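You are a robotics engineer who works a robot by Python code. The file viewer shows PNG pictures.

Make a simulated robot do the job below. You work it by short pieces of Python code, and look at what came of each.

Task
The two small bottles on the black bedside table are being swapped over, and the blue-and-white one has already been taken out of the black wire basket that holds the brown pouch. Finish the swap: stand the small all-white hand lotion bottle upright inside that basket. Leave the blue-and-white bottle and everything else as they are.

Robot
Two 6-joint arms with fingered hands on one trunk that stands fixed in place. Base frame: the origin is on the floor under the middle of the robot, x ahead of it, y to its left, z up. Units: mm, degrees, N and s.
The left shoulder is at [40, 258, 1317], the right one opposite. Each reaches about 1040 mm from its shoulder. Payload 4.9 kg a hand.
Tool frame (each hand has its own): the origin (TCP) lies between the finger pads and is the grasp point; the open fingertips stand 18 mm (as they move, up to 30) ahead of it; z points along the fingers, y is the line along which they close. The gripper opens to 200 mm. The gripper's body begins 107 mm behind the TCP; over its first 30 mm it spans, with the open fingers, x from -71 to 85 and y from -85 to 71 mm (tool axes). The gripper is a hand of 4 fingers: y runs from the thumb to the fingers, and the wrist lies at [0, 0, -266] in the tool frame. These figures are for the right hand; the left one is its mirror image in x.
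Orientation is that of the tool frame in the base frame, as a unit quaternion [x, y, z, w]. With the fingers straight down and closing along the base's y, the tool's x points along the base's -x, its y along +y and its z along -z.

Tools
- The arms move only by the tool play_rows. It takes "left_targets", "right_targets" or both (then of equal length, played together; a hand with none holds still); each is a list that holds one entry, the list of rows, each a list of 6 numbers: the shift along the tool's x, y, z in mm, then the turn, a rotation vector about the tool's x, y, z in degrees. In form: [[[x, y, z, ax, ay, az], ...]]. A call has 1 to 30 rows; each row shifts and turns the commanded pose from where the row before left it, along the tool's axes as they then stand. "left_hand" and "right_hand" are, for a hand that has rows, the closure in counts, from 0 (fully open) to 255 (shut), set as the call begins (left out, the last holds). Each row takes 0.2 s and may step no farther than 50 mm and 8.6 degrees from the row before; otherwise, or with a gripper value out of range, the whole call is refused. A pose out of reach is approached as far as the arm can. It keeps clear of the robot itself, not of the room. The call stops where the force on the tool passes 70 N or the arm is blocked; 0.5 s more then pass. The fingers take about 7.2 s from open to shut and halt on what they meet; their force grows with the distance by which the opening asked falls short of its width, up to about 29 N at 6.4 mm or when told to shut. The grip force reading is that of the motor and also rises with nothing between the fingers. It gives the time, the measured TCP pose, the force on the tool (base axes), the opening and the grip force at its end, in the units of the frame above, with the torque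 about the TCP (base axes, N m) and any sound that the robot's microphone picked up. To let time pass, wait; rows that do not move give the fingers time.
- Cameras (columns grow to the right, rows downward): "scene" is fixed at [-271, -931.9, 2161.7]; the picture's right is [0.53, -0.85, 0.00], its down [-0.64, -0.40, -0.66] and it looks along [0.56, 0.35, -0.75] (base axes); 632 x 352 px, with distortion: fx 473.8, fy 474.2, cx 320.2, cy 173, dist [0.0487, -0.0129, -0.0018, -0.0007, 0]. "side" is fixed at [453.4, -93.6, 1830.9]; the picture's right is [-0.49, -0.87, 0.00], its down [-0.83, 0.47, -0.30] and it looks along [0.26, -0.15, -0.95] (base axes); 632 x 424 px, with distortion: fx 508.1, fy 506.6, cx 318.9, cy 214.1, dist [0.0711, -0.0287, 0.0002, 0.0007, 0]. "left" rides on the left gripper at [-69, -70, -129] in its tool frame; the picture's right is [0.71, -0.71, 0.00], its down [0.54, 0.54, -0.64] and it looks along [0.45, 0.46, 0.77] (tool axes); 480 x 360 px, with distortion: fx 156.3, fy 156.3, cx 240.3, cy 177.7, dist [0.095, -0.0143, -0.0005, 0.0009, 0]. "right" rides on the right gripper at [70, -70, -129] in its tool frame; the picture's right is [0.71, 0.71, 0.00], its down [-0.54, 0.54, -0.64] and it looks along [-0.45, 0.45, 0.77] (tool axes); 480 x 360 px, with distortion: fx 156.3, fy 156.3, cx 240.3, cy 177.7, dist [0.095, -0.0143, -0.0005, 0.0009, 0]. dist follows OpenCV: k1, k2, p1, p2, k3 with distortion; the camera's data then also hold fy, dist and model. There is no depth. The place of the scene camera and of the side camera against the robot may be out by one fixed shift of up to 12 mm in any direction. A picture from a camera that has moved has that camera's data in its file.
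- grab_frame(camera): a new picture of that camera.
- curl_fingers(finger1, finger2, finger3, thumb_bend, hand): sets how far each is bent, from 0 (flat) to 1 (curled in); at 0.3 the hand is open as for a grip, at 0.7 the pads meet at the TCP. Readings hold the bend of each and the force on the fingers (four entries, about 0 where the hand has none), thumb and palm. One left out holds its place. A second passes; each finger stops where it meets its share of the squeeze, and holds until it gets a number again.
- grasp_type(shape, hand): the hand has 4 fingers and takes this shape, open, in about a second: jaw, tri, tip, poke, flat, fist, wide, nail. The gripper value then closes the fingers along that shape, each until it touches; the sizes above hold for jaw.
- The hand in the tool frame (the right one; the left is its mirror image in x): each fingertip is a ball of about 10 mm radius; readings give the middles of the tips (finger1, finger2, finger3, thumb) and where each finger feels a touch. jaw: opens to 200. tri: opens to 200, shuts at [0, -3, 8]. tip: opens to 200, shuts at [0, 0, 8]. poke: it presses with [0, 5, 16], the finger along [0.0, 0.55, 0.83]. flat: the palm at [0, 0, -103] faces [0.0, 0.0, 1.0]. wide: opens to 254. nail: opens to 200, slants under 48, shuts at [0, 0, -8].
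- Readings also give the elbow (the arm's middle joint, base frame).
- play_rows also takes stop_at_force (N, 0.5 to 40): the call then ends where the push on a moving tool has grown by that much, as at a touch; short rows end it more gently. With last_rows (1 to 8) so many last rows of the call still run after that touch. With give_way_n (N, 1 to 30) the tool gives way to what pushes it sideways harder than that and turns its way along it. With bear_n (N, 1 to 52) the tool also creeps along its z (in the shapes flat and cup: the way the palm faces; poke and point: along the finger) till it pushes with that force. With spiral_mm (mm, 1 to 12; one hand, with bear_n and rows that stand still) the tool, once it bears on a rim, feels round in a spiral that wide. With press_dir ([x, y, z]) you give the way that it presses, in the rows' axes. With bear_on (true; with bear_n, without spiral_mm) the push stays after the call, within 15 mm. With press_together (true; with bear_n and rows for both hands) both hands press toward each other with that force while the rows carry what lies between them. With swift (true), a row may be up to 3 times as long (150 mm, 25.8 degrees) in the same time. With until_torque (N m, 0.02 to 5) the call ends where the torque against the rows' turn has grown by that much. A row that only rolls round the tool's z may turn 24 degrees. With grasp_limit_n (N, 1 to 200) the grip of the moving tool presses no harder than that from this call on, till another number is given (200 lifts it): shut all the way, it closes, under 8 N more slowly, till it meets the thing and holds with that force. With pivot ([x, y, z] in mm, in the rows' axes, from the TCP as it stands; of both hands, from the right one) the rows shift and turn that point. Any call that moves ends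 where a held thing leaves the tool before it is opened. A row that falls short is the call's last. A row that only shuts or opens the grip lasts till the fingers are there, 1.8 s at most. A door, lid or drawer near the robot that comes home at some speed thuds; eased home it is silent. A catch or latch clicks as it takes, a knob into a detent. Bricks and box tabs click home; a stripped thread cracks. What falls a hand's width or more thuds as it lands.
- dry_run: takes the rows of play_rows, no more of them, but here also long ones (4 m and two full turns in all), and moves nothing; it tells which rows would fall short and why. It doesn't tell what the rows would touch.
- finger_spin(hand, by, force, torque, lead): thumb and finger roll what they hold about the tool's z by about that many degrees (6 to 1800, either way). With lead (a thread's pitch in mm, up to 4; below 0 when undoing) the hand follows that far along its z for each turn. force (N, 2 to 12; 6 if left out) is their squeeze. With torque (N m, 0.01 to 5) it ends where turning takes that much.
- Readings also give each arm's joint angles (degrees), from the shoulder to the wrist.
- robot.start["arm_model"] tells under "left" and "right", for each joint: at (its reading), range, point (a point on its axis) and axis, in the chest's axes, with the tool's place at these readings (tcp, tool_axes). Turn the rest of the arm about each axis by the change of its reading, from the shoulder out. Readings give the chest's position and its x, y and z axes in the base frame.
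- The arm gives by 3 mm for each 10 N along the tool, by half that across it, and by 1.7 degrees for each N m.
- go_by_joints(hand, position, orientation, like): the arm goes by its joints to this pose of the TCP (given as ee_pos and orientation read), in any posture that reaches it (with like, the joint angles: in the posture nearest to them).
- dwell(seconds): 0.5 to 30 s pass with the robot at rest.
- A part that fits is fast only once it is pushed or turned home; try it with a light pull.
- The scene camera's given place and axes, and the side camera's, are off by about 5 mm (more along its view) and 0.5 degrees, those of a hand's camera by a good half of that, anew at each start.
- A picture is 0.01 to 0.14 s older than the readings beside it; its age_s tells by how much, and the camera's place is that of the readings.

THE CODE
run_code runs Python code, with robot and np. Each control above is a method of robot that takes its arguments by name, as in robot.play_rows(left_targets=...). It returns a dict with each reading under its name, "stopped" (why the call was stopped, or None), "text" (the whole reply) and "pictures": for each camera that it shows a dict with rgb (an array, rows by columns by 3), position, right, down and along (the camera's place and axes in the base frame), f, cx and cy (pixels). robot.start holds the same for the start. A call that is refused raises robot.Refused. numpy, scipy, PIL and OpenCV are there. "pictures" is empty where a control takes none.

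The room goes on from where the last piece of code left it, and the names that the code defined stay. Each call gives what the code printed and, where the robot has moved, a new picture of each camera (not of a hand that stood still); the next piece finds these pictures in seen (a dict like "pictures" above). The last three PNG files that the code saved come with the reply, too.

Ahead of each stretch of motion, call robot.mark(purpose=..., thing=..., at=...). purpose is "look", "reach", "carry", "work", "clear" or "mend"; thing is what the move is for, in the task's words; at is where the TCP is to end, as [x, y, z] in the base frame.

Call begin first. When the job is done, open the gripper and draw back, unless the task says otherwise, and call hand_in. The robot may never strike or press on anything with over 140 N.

Request:
begin()

```text
The code runs in /workdir/runs/start0.
time: 0.0
left_ee_pos: [735.9, 258.7, 893.3]
left_orientation: [-0.001, 1.0, -0.001, 0.0]
left_ft_force: [-0.9, -0.7, 0.5]
left_wrist_torque: [0.01, 0.02, 0.0]
left_finger_gap: 199.9
left_grasp_force: 0.0
left_shape: jaw
left_bend: [0.3, 0.3, 0.3, 0.3]
left_finger forces: [0.0, 0.1, 0.1, 0.0, 0.0, 0.0]
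left_fingertips: [[-110.1, -0.1, 6.8], [0.4, 109.2, 7.9], [110.0, 0.0, 8.4], [-0.1, -110.2, 7.2]]
left_joint angles: [48.7, 0.0, 0.0, 55.3, 132.5, 130.9, -137.5]
left_elbow: [342.9, 258.1, 1097.8]
right_ee_pos: [474.7, -539.6, 1021.0]
right_orientation: [0.238, 0.971, 0.0, 0.0]
right_ft_force: [0.1, 0.5, -0.6]
right_wrist_torque: [0.04, -0.04, -0.02]
right_finger_gap: 199.6
right_grasp_force: 0.1
right_shape: jaw
right_bend: [0.3, 0.3, 0.3, 0.3]
right_finger forces: [0.0, 0.0, 0.1, 0.0, 0.0, 0.0]
right_fingertips: [[109.0, -0.5, 8.2], [0.0, 110.2, 8.7], [-108.8, 0.0, 8.0], [0.2, -109.0, 8.6]]
right_joint angles: [-16.7, 108.7, 0.0, 105.7, -99.8, 81.6, 110.2]
right_elbow: [108.9, -611.7, 1420.2]
chest position: [-0.2, -0.1, 1316.9]
chest axes: [[1.0, 0.0, 0.0], [0.0, 1.0, 0.0], [0.0, 0.0, 1.0]]
at 0 s; pictures: scene, right, left, side
```

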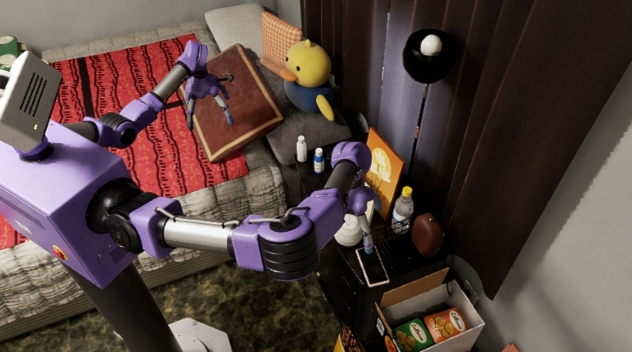

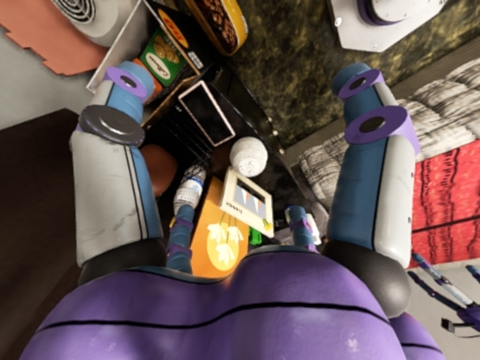

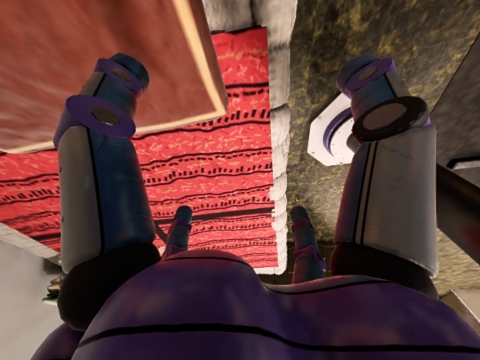

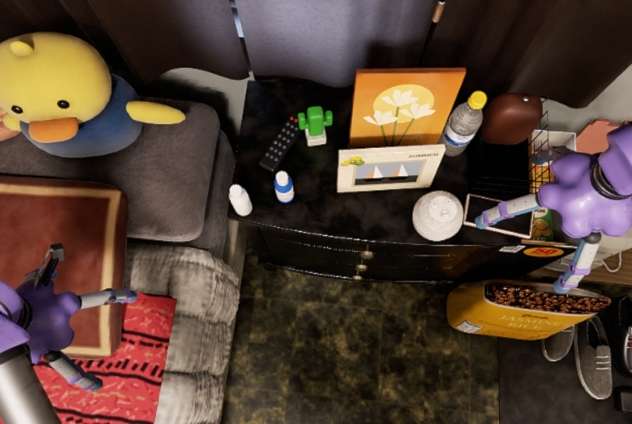

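```python
import cv2, json
from PIL import Image
S=robot.start
print(S.keys())
for k,v in S['pictures'].items():
    print(k,{a:(b if a!='rgb' else b.shape) for a,b in v.items()})
print(json.dumps(S['arm_model'],default=str))
def crop(p,box,scale,name,gamma=1.0):
    im=p['rgb'][box[1]:box[3],box[0]:box[2]]
    im=(255*(im/255.0)**gamma).astype(np.uint8)
    im=cv2.resize(im,None,fx=scale,fy=scale,interpolation=cv2.INTER_CUBIC)
    Image.fromarray(im).save(name)
P=S['pictures']
crop(P['side'],(200,70,400,260),5,'a.png',0.7)
crop(P['side'],(420,60,620,280),5,'b.png',0.5)
crop(P['scene'],(270,110,470,310),5,'c.png',0.55)
```

```text
dict_keys(['stopped', 'text', 'time', 'left_ee_pos', 'left_orientation', 'left_ft_force', 'left_wrist_torque', 'left_finger_gap', 'left_grasp_force', 'left_shape', 'left_bend', 'left_finger forces', 'left_fingertips', 'left_joint angles', 'left_elbow', 'right_ee_pos', 'right_orientation', 'right_ft_force', 'right_wrist_torque', 'right_finger_gap', 'right_grasp_force', 'right_shape', 'right_bend', 'right_finger forces', 'right_fingertips', 'right_joint angles', 'right_elbow', 'chest position', 'chest axes', 'pictures', 'arm_model'])
scene {'position': array([-271. , -931.9, 2161.7]), 'right': array([ 0.5325, -0.8465,  0.    ]), 'down': array([-0.6358, -0.3999, -0.6602]), 'along': array([ 0.5588,  0.3515, -0.7511]), 'f': 473.8, 'cx': 320.2, 'cy': 173.0, 'fy': 474.2, 'dist': array([ 0.0487, -0.0129, -0.0018, -0.0007,  0.    ]), 'model': 'radial', 'age_s': 0.054, 'rgb': (352, 632, 3)}
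right {'position': array([ 381.3, -569. , 1148.6]), 'right': array([-2.981e-01,  9.546e-01, -6.000e-04]), 'down': array([0.7313, 0.2288, 0.6426]), 'along': array([ 0.6135,  0.191 , -0.7662]), 'f': 156.3, 'cx': 240.3, 'cy': 177.7, 'fy': 156.3, 'dist': array([ 0.095 , -0.0143, -0.0005,  0.0009,  0.    ]), 'model': 'radial', 'age_s': 0.025, 'rgb': (360, 480, 3)}
left {'position': array([ 804. ,  188.3, 1022.9]), 'right': array([-0.7065, -0.7077, -0.001 ]), 'down': array([-0.5432,  0.5414,  0.6417]), 'along': array([-0.4536,  0.454 , -0.7669]), 'f': 156.3, 'cx': 240.3, 'cy': 177.7, 'fy': 156.3, 'dist': array([ 0.095 , -0.0143, -0.0005,  0.0009,  0.    ]), 'model': 'radial', 'age_s': 0.033, 'rgb': (360, 480, 3)}
side {'position': array([ 453.4,  -93.6, 1830.9]), 'right': array([-0.4895, -0.872 ,  0.    ]), 'down': array([-0.8325,  0.4674, -0.2975]), 'along': array([ 0.2595, -0.1457, -0.9547]), 'f': 508.1, 'cx': 318.9, 'cy': 214.1, 'fy': 506.6, 'dist': array([ 0.0711, -0.0287,  0.0002,  0.0007,  0.    ]), 'model': 'radial', 'age_s': 0.087, 'rgb': (424, 632, 3)}
{"left": {"at": [48.69, 0.01, 0.0, 55.27, 132.5, 130.86, -137.51], "range": [[-66.0, 170.0], [-23.0, 147.0], [0.0, 0.0], [2.0, 144.0], [-164.0, 164.0], [-164.0, 164.0], [-172.0, 172.0]], "point": [[40.0, 181.7, 0.0], [40.0, 258.1, 0.0], [124.1, 258.1, -73.9], [341.9, 258.2, -221.7], [473.4, 258.2, -222.8], [735.9, 258.3, -157.6], [736.0, 258.2, -212.6]], "axis": [[0.0, -1.0, 0.0], [0.6602, 0.0, 0.7511], [0.0, 0.0, 0.0], [0.0002, -1.0, -0.0002], [-0.9705, -0.0001, -0.2412], [-0.6395, 0.5849, 0.499], [-0.0008, 0.0011, 1.0]], "slides": [false, false, false, false, false, false, false], "tcp": [736.1, 258.0, -423.3], "tool_axes": [[-1.0, -0.0009, -0.0008], [-0.0009, 1.0, -0.0011], [0.0008, -0.0011, -1.0]]}, "right": {"at":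 [-16.67, 108.74, 0.0, 105.69, -99.79, 81.62, 110.19], "range": [[-66.0, 170.0], [-23.0, 147.0], [0.0, 0.0], [2.0, 144.0], [-164.0, 164.0], [-164.0, 164.0], [-172.0, 172.0]], "point": [[40.0, -181.7, 0.0], [40.0, -258.1, 0.0], [50.3, -364.1, 34.4], [105.8, -611.5, 105.4], [231.4, -608.8, 66.8], [474.2, -539.5, -30.4], [474.2, -539.4, -85.4]], "axis": [[0.0, -1.0, 0.0], [-0.958, 0.0, 0.2869], [0.0, 0.0, 0.0], [0.2717, 0.3212, 0.9072], [0.8973, 0.2562, -0.3594], [0.112, 0.8588, -0.4999], [-0.0001, 0.0004, -1.0]], "slides": [false, false, false, false, false, false, false], "tcp": [474.1, -539.4, -296.1], "tool_axes": [[-0.886, 0.4636, 0.0003], [0.4636, 0.886, 0.0003], [-0.0001, 0.0004, -1.0]]}}
at 0 s; pictures: a.png, b.png, c.png
```

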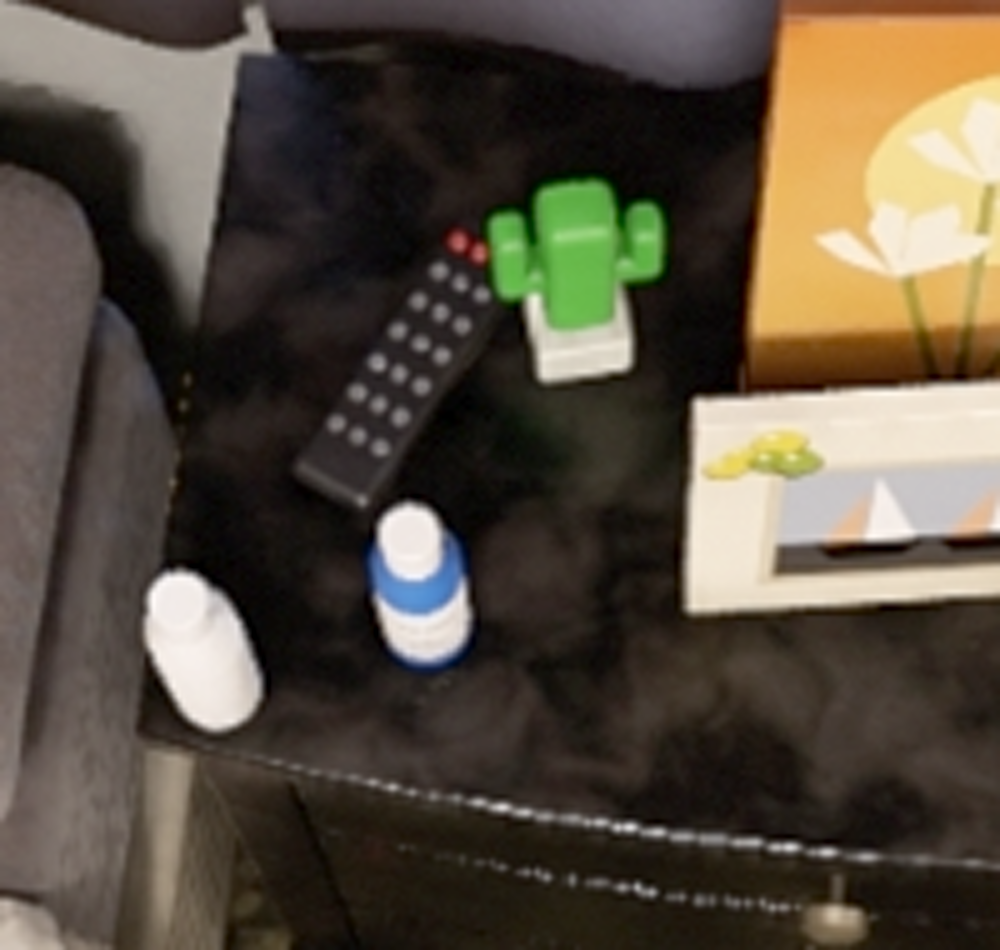

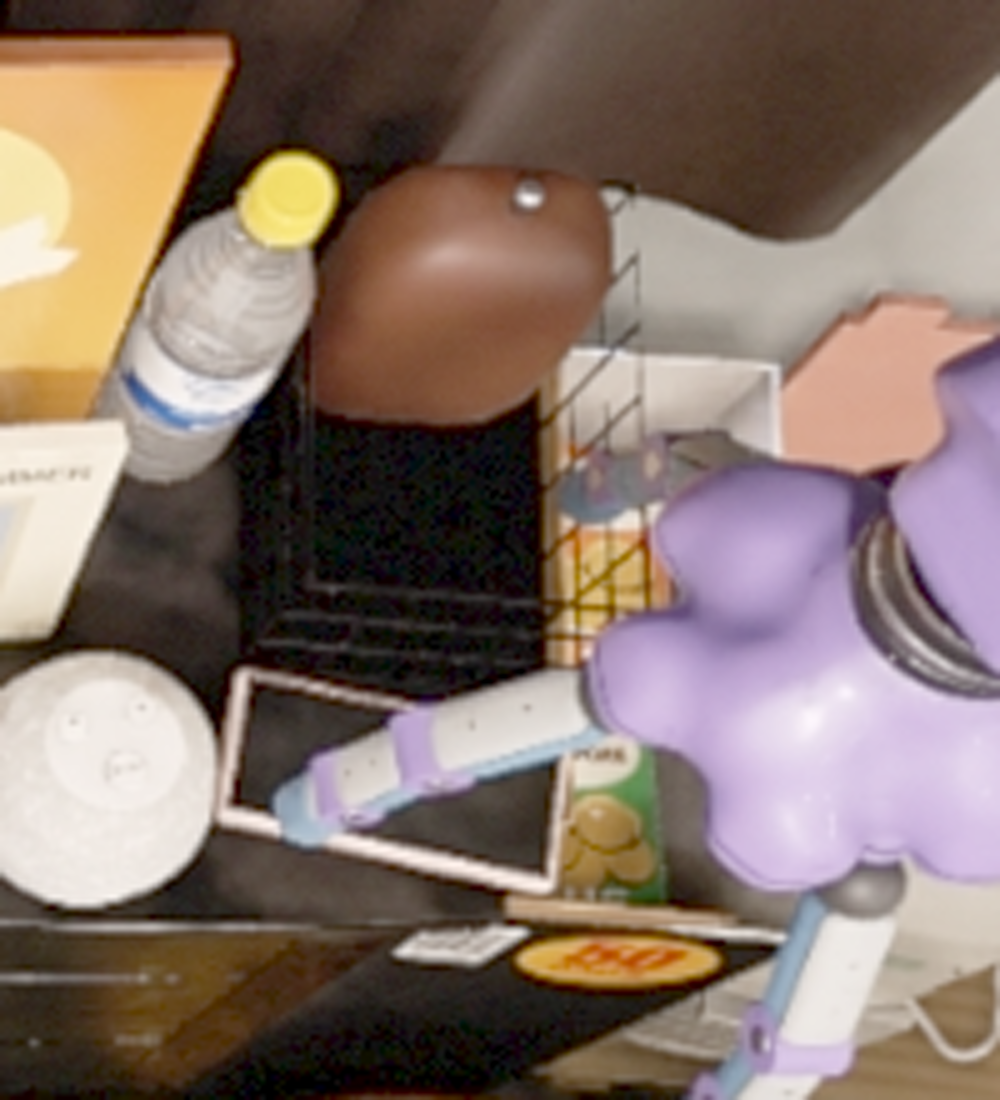

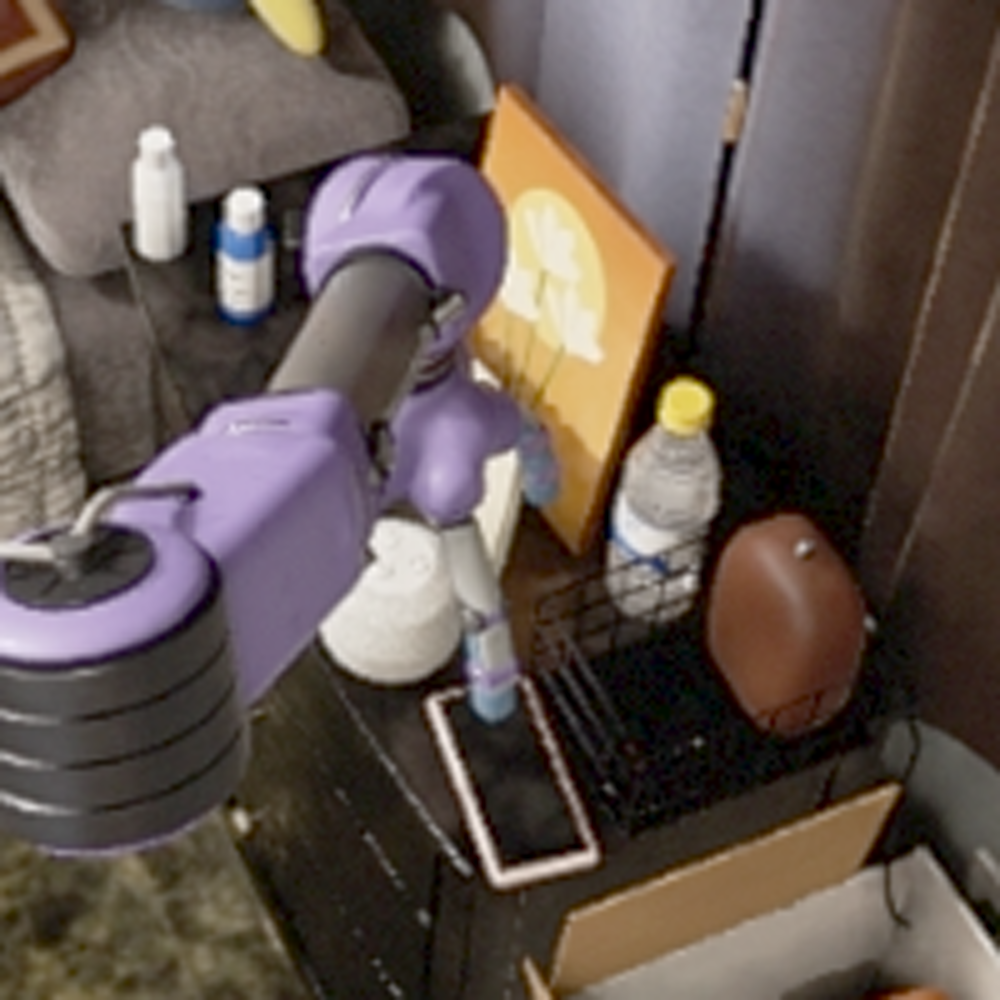

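```python
from scipy.spatial.transform import Rotation as Rot
def K(p): return np.array([[p['f'],0,p['cx']],[0,p.get('fy',p['f']),p['cy']],[0,0,1]])
def Rc(p): return np.array([p['right'],p['down'],p['along']])
def ray(p,uv):
    xy=cv2.undistortPointsIter(np.array([[uv]],float),K(p),np.array(p['dist']),None,None,(3,100,1e-9))[0,0]
    d=Rc(p).T@np.array([xy[0],xy[1],1]); return np.array(p['position']),d/np.linalg.norm(d)
def proj(p,X):
    X=np.atleast_2d(np.array(X,float)); Xc=(X-p['position'])@Rc(p).T
    return cv2.projectPoints(Xc,np.zeros(3),np.zeros(3),K(p),np.array(p['dist']))[0][:,0]
def tri(*obs):
    A=np.zeros((3,3));b=np.zeros(3);rs=[]
    for p,uv in obs:
        o,d=ray(p,uv);M=np.eye(3)-np.outer(d,d);A+=M;b+=M@o;rs.append((o,M))
    X=np.linalg.solve(A,b)
    return X.round(1),[round(float(np.linalg.norm(M@(X-o))),1) for o,M in rs]
def onz(p,uv,z):
    o,d=ray(p,uv);return (o+d*(z-o[2])/d[2]).round(1)
def cu(box,s,uv): return (box[0]+(uv[0]+.5)/s-.5, box[1]+(uv[1]+.5)/s-.5)
A=lambda u,v:(P['side'],cu((200,70),5,(u,v)))
B=lambda u,v:(P['side'],cu((420,60),5,(u,v)))
C=lambda u,v:(P['scene'],cu((270,110),5,(u,v)))
print('white top',tri(A(178,597),C(156,137)))
print('blue top',tri(A(409,530),C(245,198)))
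print('yellow top',tri(B(292,187),C(686,395)))
print('table corner',tri(A(140,738),C(124,228)))
print('phone',tri(B(243,668),C(524,678)),tri(B(218,822),C(428,700)),tri(B(553,892),C(498,886)))
print('pouch knob',tri(B(529,194),C(805,548)))
print('pic corner',tri(B(232,38),C(675,262)))
def avg(cam,n=12):
    fs=[robot.grab_frame(camera=cam)['pictures'][cam] for i in range(n)]
    p=dict(fs[-1]);p['rgb']=np.mean([f['rgb'].astype(float) for f in fs],0);return p
Q={c:avg(c) for c in ['side','scene','right']}
crop(Q['side'],(450,80,570,220),8,'a.png',0.45)
crop(Q['scene'],(355,195,465,295),9,'b.png',0.45)
crop(Q['right'],(130,60,330,260),5,'c.png',0.5)
```

```text
white top (array([ 871.8, -120.6,  795.1]), [1.8, 1.8])
blue top (array([ 848.9, -221.9,  798.9]), [2.0, 2.0])
yellow top (array([ 761. , -635. ,  909.6]), [2.6, 2.6])
table corner (array([873.8, -77.6, 658.5]), [1.1, 1.1])
phone (array([ 633.5, -598.5,  692.7]), [2.4, 2.4]) (array([ 578. , -547.4,  692.1]), [0.1, 0.1]) (array([ 475.8, -660.2,  691.6]), [0.8, 0.8])
pouch knob (array([ 725. , -748.2,  858.7]), [3.6, 3.6])
pic corner (array([ 793.9, -599.7,  994.7]), [4.2, 4.2])
at 0 s; pictures: a.png, b.png, c.png
```

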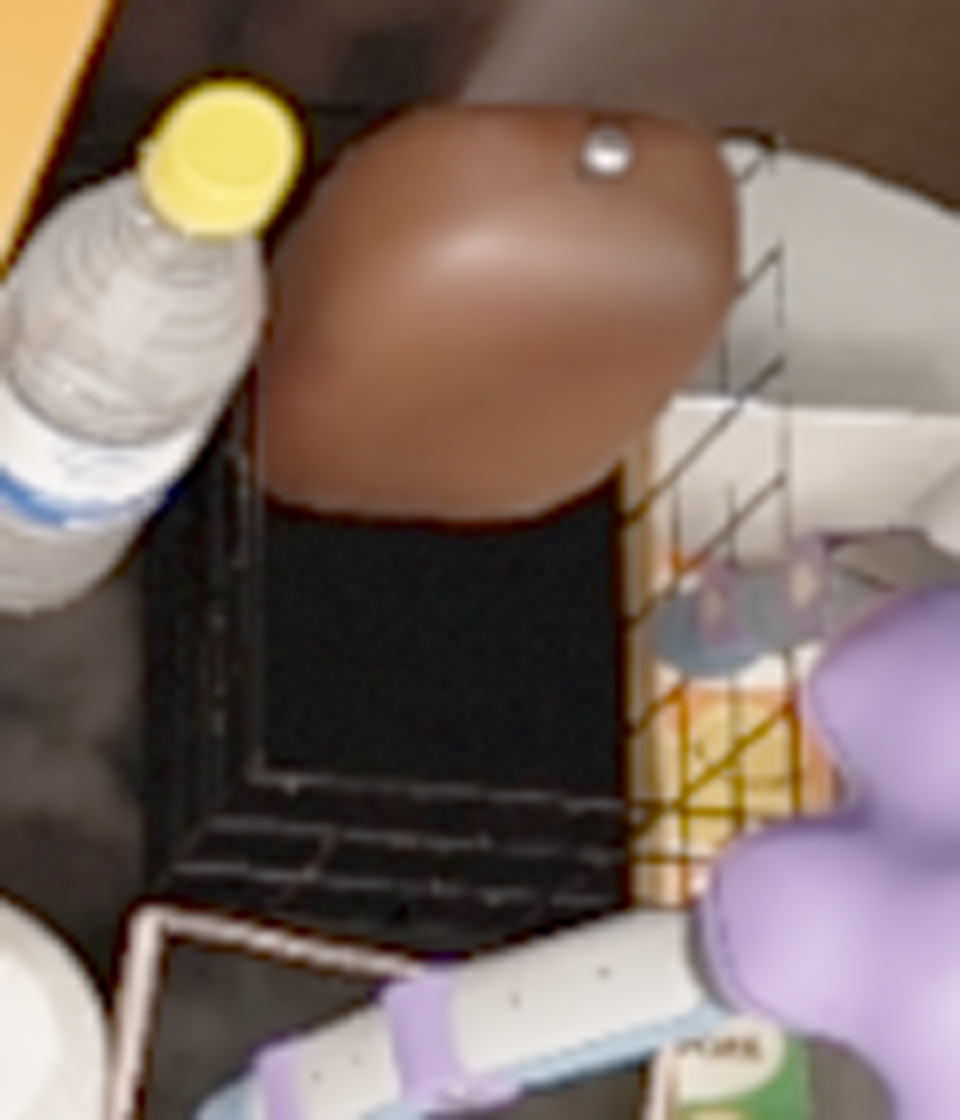

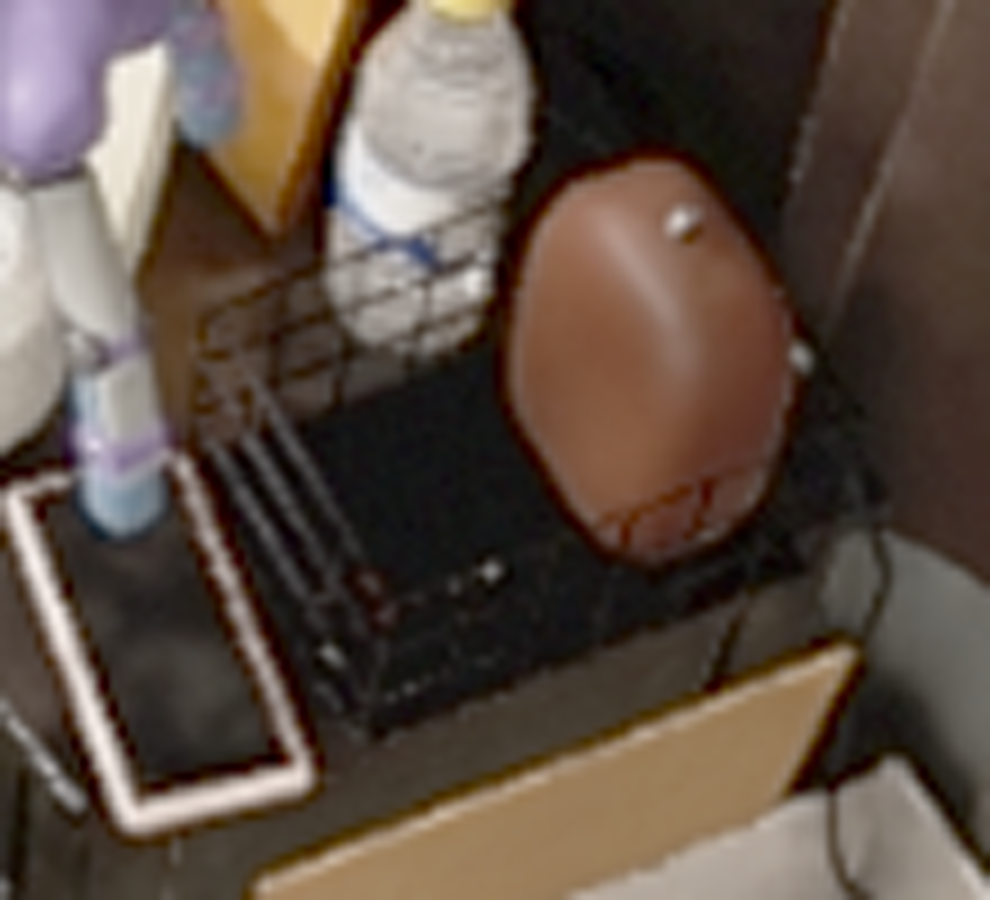

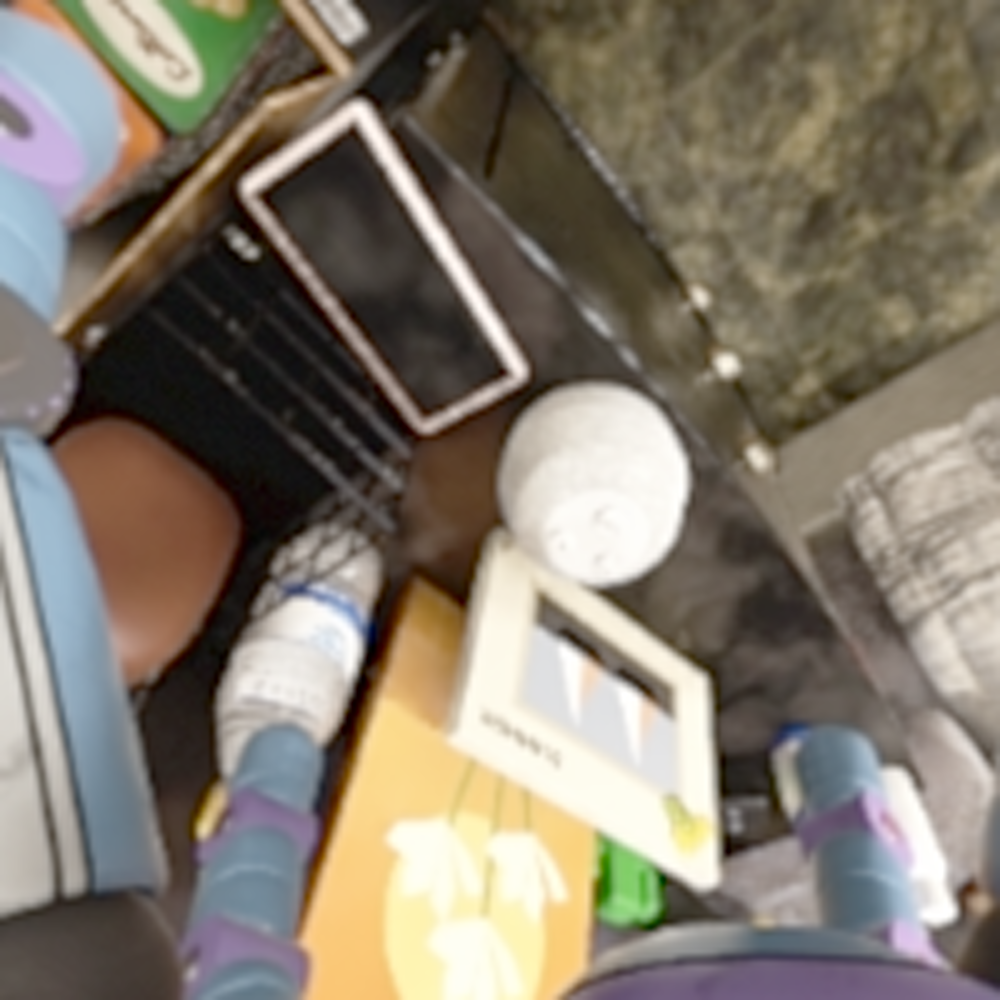

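```python
A2=lambda u,v:(P['side'],cu((450,80),8,(u,v)))
B2=lambda u,v:(P['scene'],cu((355,195),9,(u,v)))
C2=lambda u,v:(Q['right'],cu((130,60),5,(u,v)))
print('rim NL',tri(A2(255,775),B2(205,320)),tri(A2(255,775),B2(205,320),C2(392,528)))
print('rim NR',tri(A2(800,815),B2(385,620)))
print('rim FR',tri(A2(775,145),B2(870,430)))
print('phone c',tri(B(243,668),C(524,678),C2(425,432)),tri(B(218,822),C(428,700),C2(527,375)),tri(B(553,892),C(498,886),C2(360,102)))
for z in (760,770,780):
    print(z,[onz(*A2(*q),z) for q in [(255,775),(800,815),(775,145),(250,370)]],[onz(*B2(*q),z) for q in [(205,320),(385,620),(500,205),(720,480)]])
for z in (682,):
    print(z,[onz(*A2(*q),z) for q in [(150,900),(630,930),(620,470),(145,550)]],[onz(*B2(*q),z) for q in [(200,440),(375,740),(830,570)]])
print('pouch front',[onz(*A2(*q),700) for q in [(270,495),(450,520),(550,515)]])
crop(Q['side'],(220,160,310,230),12,'a.png',1.2)
crop(Q['scene'],(285,125,335,185),16,'b.png',1.2)
```

```text
rim NL (array([ 635.1, -600.9,  790.1]), [3.7, 3.7]) (array([ 634.8, -592.1,  801.2]), [5.4, 12.5, 14.9])
rim NR (array([ 553.3, -718.7,  791.1]), [4.8, 4.8])
rim FR (array([ 723.1, -836.1,  791.2]), [2.6, 2.6])
phone c (array([ 633.2, -589.3,  701.3]), [6.4, 11.1, 15.5]) (array([ 577. , -538.4,  703.2]), [4.3, 11.9, 15.2]) (array([ 477.1, -652.5,  690.9]), [7.8, 7.1, 14.0])
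760 [array([ 643.5, -618.2,  760. ]), array([ 560.3, -741. ,  760. ]), array([ 733.6, -860.5,  760. ]), array([ 748.3, -688.4,  760. ])] [array([ 651.2, -592.1,  760. ]), array([ 567.1, -711.6,  760. ]), array([ 764.3, -666.8,  760. ]), array([ 690.8, -793. ,  760. ])]
770 [array([ 641.7, -613.3,  770. ]), array([ 559.3, -735. ,  770. ]), array([ 730.9, -853.4,  770. ]), array([ 745.6, -682.9,  770. ])] [array([ 644.6, -594.5,  770. ]), array([ 561.1, -713.2,  770. ]), array([ 756.9, -668.7,  770. ]), array([ 683.9, -794. ,  770. ])]
780 [array([ 639.9, -608.4,  780. ]), array([ 558.3, -728.9,  780. ]), array([ 728.3, -846.2,  780. ]), array([ 742.8, -677.3,  780. ])] [array([ 638., -597.,  780.]), array([ 555.1, -714.8,  780. ]), array([ 749.5, -670.6,  780. ]), array([ 677.1, -795. ,  780. ])]
682 [array([ 639.4, -606.7,  682. ]), array([ 562.8, -723.4,  682. ]), array([ 686.2, -809.4,  682. ]), array([ 735. , -669.6,  682. ])] [array([ 649. , -598.8,  682. ]), array([ 563.9, -719.3,  682. ]), array([ 728.7, -838.6,  682. ])]
pouch front [array([ 727.2, -703.2,  700. ]), array([ 693.9, -744.9,  700. ]), array([ 680.7, -771.5,  700. ])]
at 0 s; pictures: a.png, b.png
```

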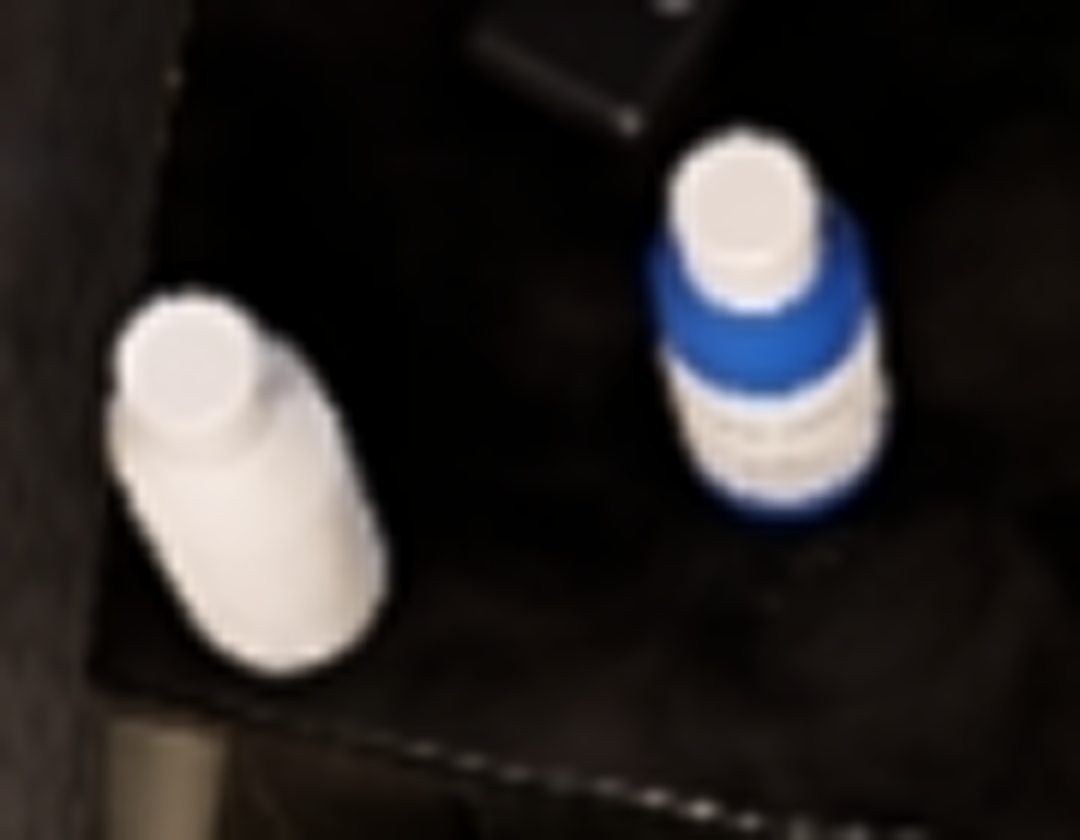

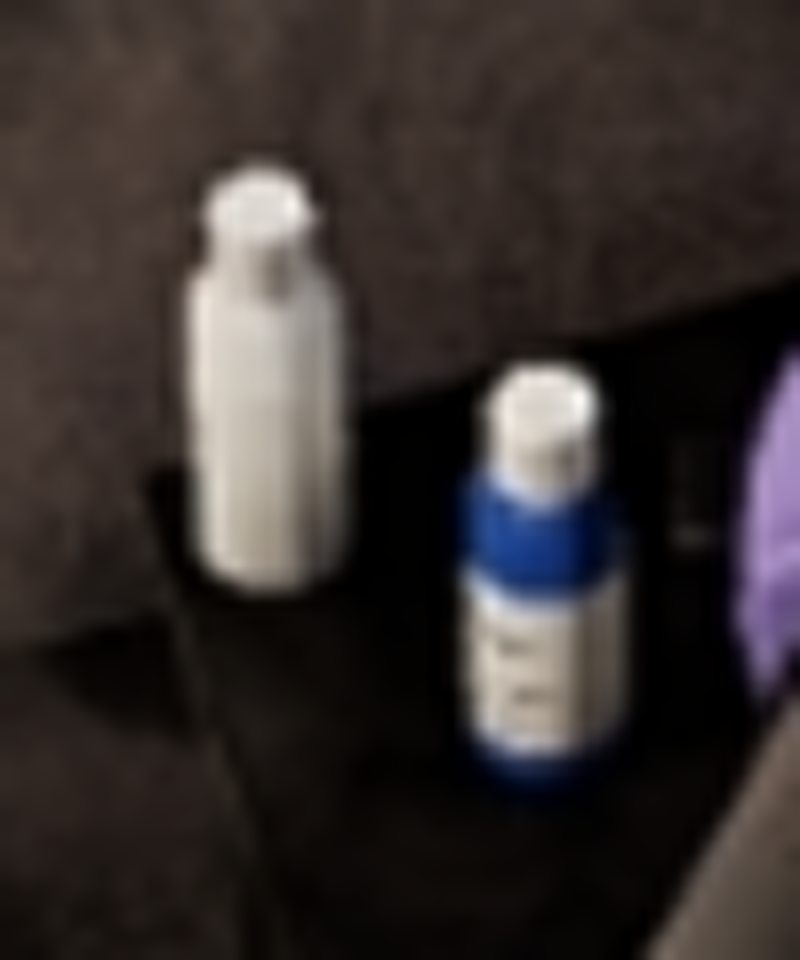

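```python
def pose(r,h='right'): return np.array(r[h+'_ee_pos'],float),Rot.from_quat(r[h+'_orientation']).as_matrix()
def tips(r,h='right'):
    p,R=pose(r,h);return p+np.array(r[h+'_fingertips'])@R.T
def over(p,box,scale,name,pts,rad=None,gamma=1.0,lines=[]):
    im=p['rgb'][box[1]:box[3],box[0]:box[2]]
    im=(255*(im/255.0)**gamma).astype(np.uint8)
    im=cv2.resize(im,None,fx=scale,fy=scale,interpolation=cv2.INTER_CUBIC)
    f=lambda X:((proj(p,X)-box[:2]+.5)*scale-.5).round().astype(np.int32)
    for X in pts:
        c=tuple(int(v) for v in f(X)[0])
        cv2.circle(im,c,2,(255,0,0),-1)
        if rad: cv2.circle(im,c,int(rad*p['f']/np.dot(X-p['position'],p['along'])*scale),(0,255,0),1)
    for L in lines: cv2.polylines(im,[f(L)],False,(0,255,0),1)
    if name: Image.fromarray(im).save(name)
    return im
T=np.vstack([tips(S,'right'),tips(S,'left')]);print(T.round(0))
i1=over(Q['side'],(460,140,620,310),6,None,T,10,0.7)
i2=over(Q['side'],(0,230,160,400),6,None,T,10,0.7)
Image.fromarray(np.hstack([i1,i2])).save('a.png')
i1=over(Q['scene'],(320,170,410,270),9,None,T,10,0.7)
i2=over(Q['scene'],(165,50,255,150),9,None,T,10,0.7)
Image.fromarray(np.hstack([i1,i2])).save('b.png')
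over(Q['right'],(0,0,480,360),3,'c.png',T[:4],10,0.7)
M=S['arm_model']['right']
def fk(q):
    R=np.eye(3);t=np.zeros(3);pts=[]
    for i in range(7):
        a=np.array(M['axis'][i]);p=np.array(M['point'][i]);pts.append(R@p+t+[0,0,1317])
        if np.linalg.norm(a)<.5: continue
        Ri=Rot.from_rotvec(a/np.linalg.norm(a)*np.radians(q[i]-M['at'][i])).as_matrix()
        t=R@(p-Ri@p)+t;R=R@Ri
    return R@np.array(M['tcp'])+t+[0,0,1317],R@np.array(M['tool_axes']).T,np.array(pts)
from scipy.optimize import least_squares
idx=[0,1,3,4,5,6];lo=np.array(M['range'])[idx,0];hi=np.array(M['range'])[idx,1]
def ik(p,R,q0):
    def full(x):
        q=np.zeros(7);q[idx]=x;return q
    def f(x):
        a,b,_=fk(full(x));return np.r_[a-p,300*Rot.from_matrix(b@R.T).as_rotvec()]
    s=least_squares(f,np.clip(np.array(q0)[idx],lo+.01,hi-.01),bounds=(lo,hi));return full(s.x),np.linalg.norm(s.fun)
R0=np.diag([-1.,1,-1])
def ori(yaw,tilt): return Rot.from_euler('z',yaw,degrees=True).as_matrix()@Rot.from_euler('y',-tilt,degrees=True).as_matrix()@R0
for tl in (0,26,28,30,32,34,36,40):
    R=ori(9,tl);q,e=ik(np.array([872,-115,786])-14*R[:,2],R,M['at']);print(tl,q.round(0),round(e,1),fk(q)[2][3].round())
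for yw in (-20,-35,-50):
    R=ori(yw,32);q,e=ik(np.array([642,-690,790])-14*R[:,2],R,M['at']);print(yw,q.round(0),round(e,1),fk(q)[2][3].round())
```

```text
[[ 378. -490. 1013.]
 [ 526. -442. 1012.]
 [ 571. -590. 1013.]
 [ 424. -636. 1012.]
 [ 846.  259.  886.]
 [ 735.  368.  885.]
 [ 626.  258.  885.]
 [ 736.  148.  886.]]
0 [ -58.  147.    0.   98. -108.  -23.  172.] 391.7 [ 323. -461. 1454.]
26 [-60. 147.   0.  99. -74. -30. 138.] 343.4 [ 328. -461. 1443.]
28 [-61. 147.   0.  99. -72. -31. 136.] 340.5 [ 329. -461. 1442.]
30 [-61. 147.   0.  99. -70. -33. 134.] 337.9 [ 329. -461. 1440.]
32 [-61. 147.   0.  99. -68. -34. 132.] 335.4 [ 330. -461. 1439.]
34 [-62. 147.   0.  99. -66. -35. 130.] 333.0 [ 331. -461. 1437.]
36 [-62. 147.   0. 100. -64. -36. 128.] 330.8 [ 331. -461. 1436.]
40 [-62. 147.   0. 100. -60. -39. 125.] 326.8 [ 333. -461. 1432.]
-20 [ -66.  129.    0.   79. -117.    2.  172.] 36.6 [ 267. -549. 1382.]
-35 [ -66.  133.    0.   79. -105.   11.  172.] 42.0 [ 284. -533. 1390.]
-50 [-66. 136.   0.  78. -93.  19. 172.] 54.3 [ 299. -516. 1397.]
at 0 s; pictures: a.png, b.png, c.png
```

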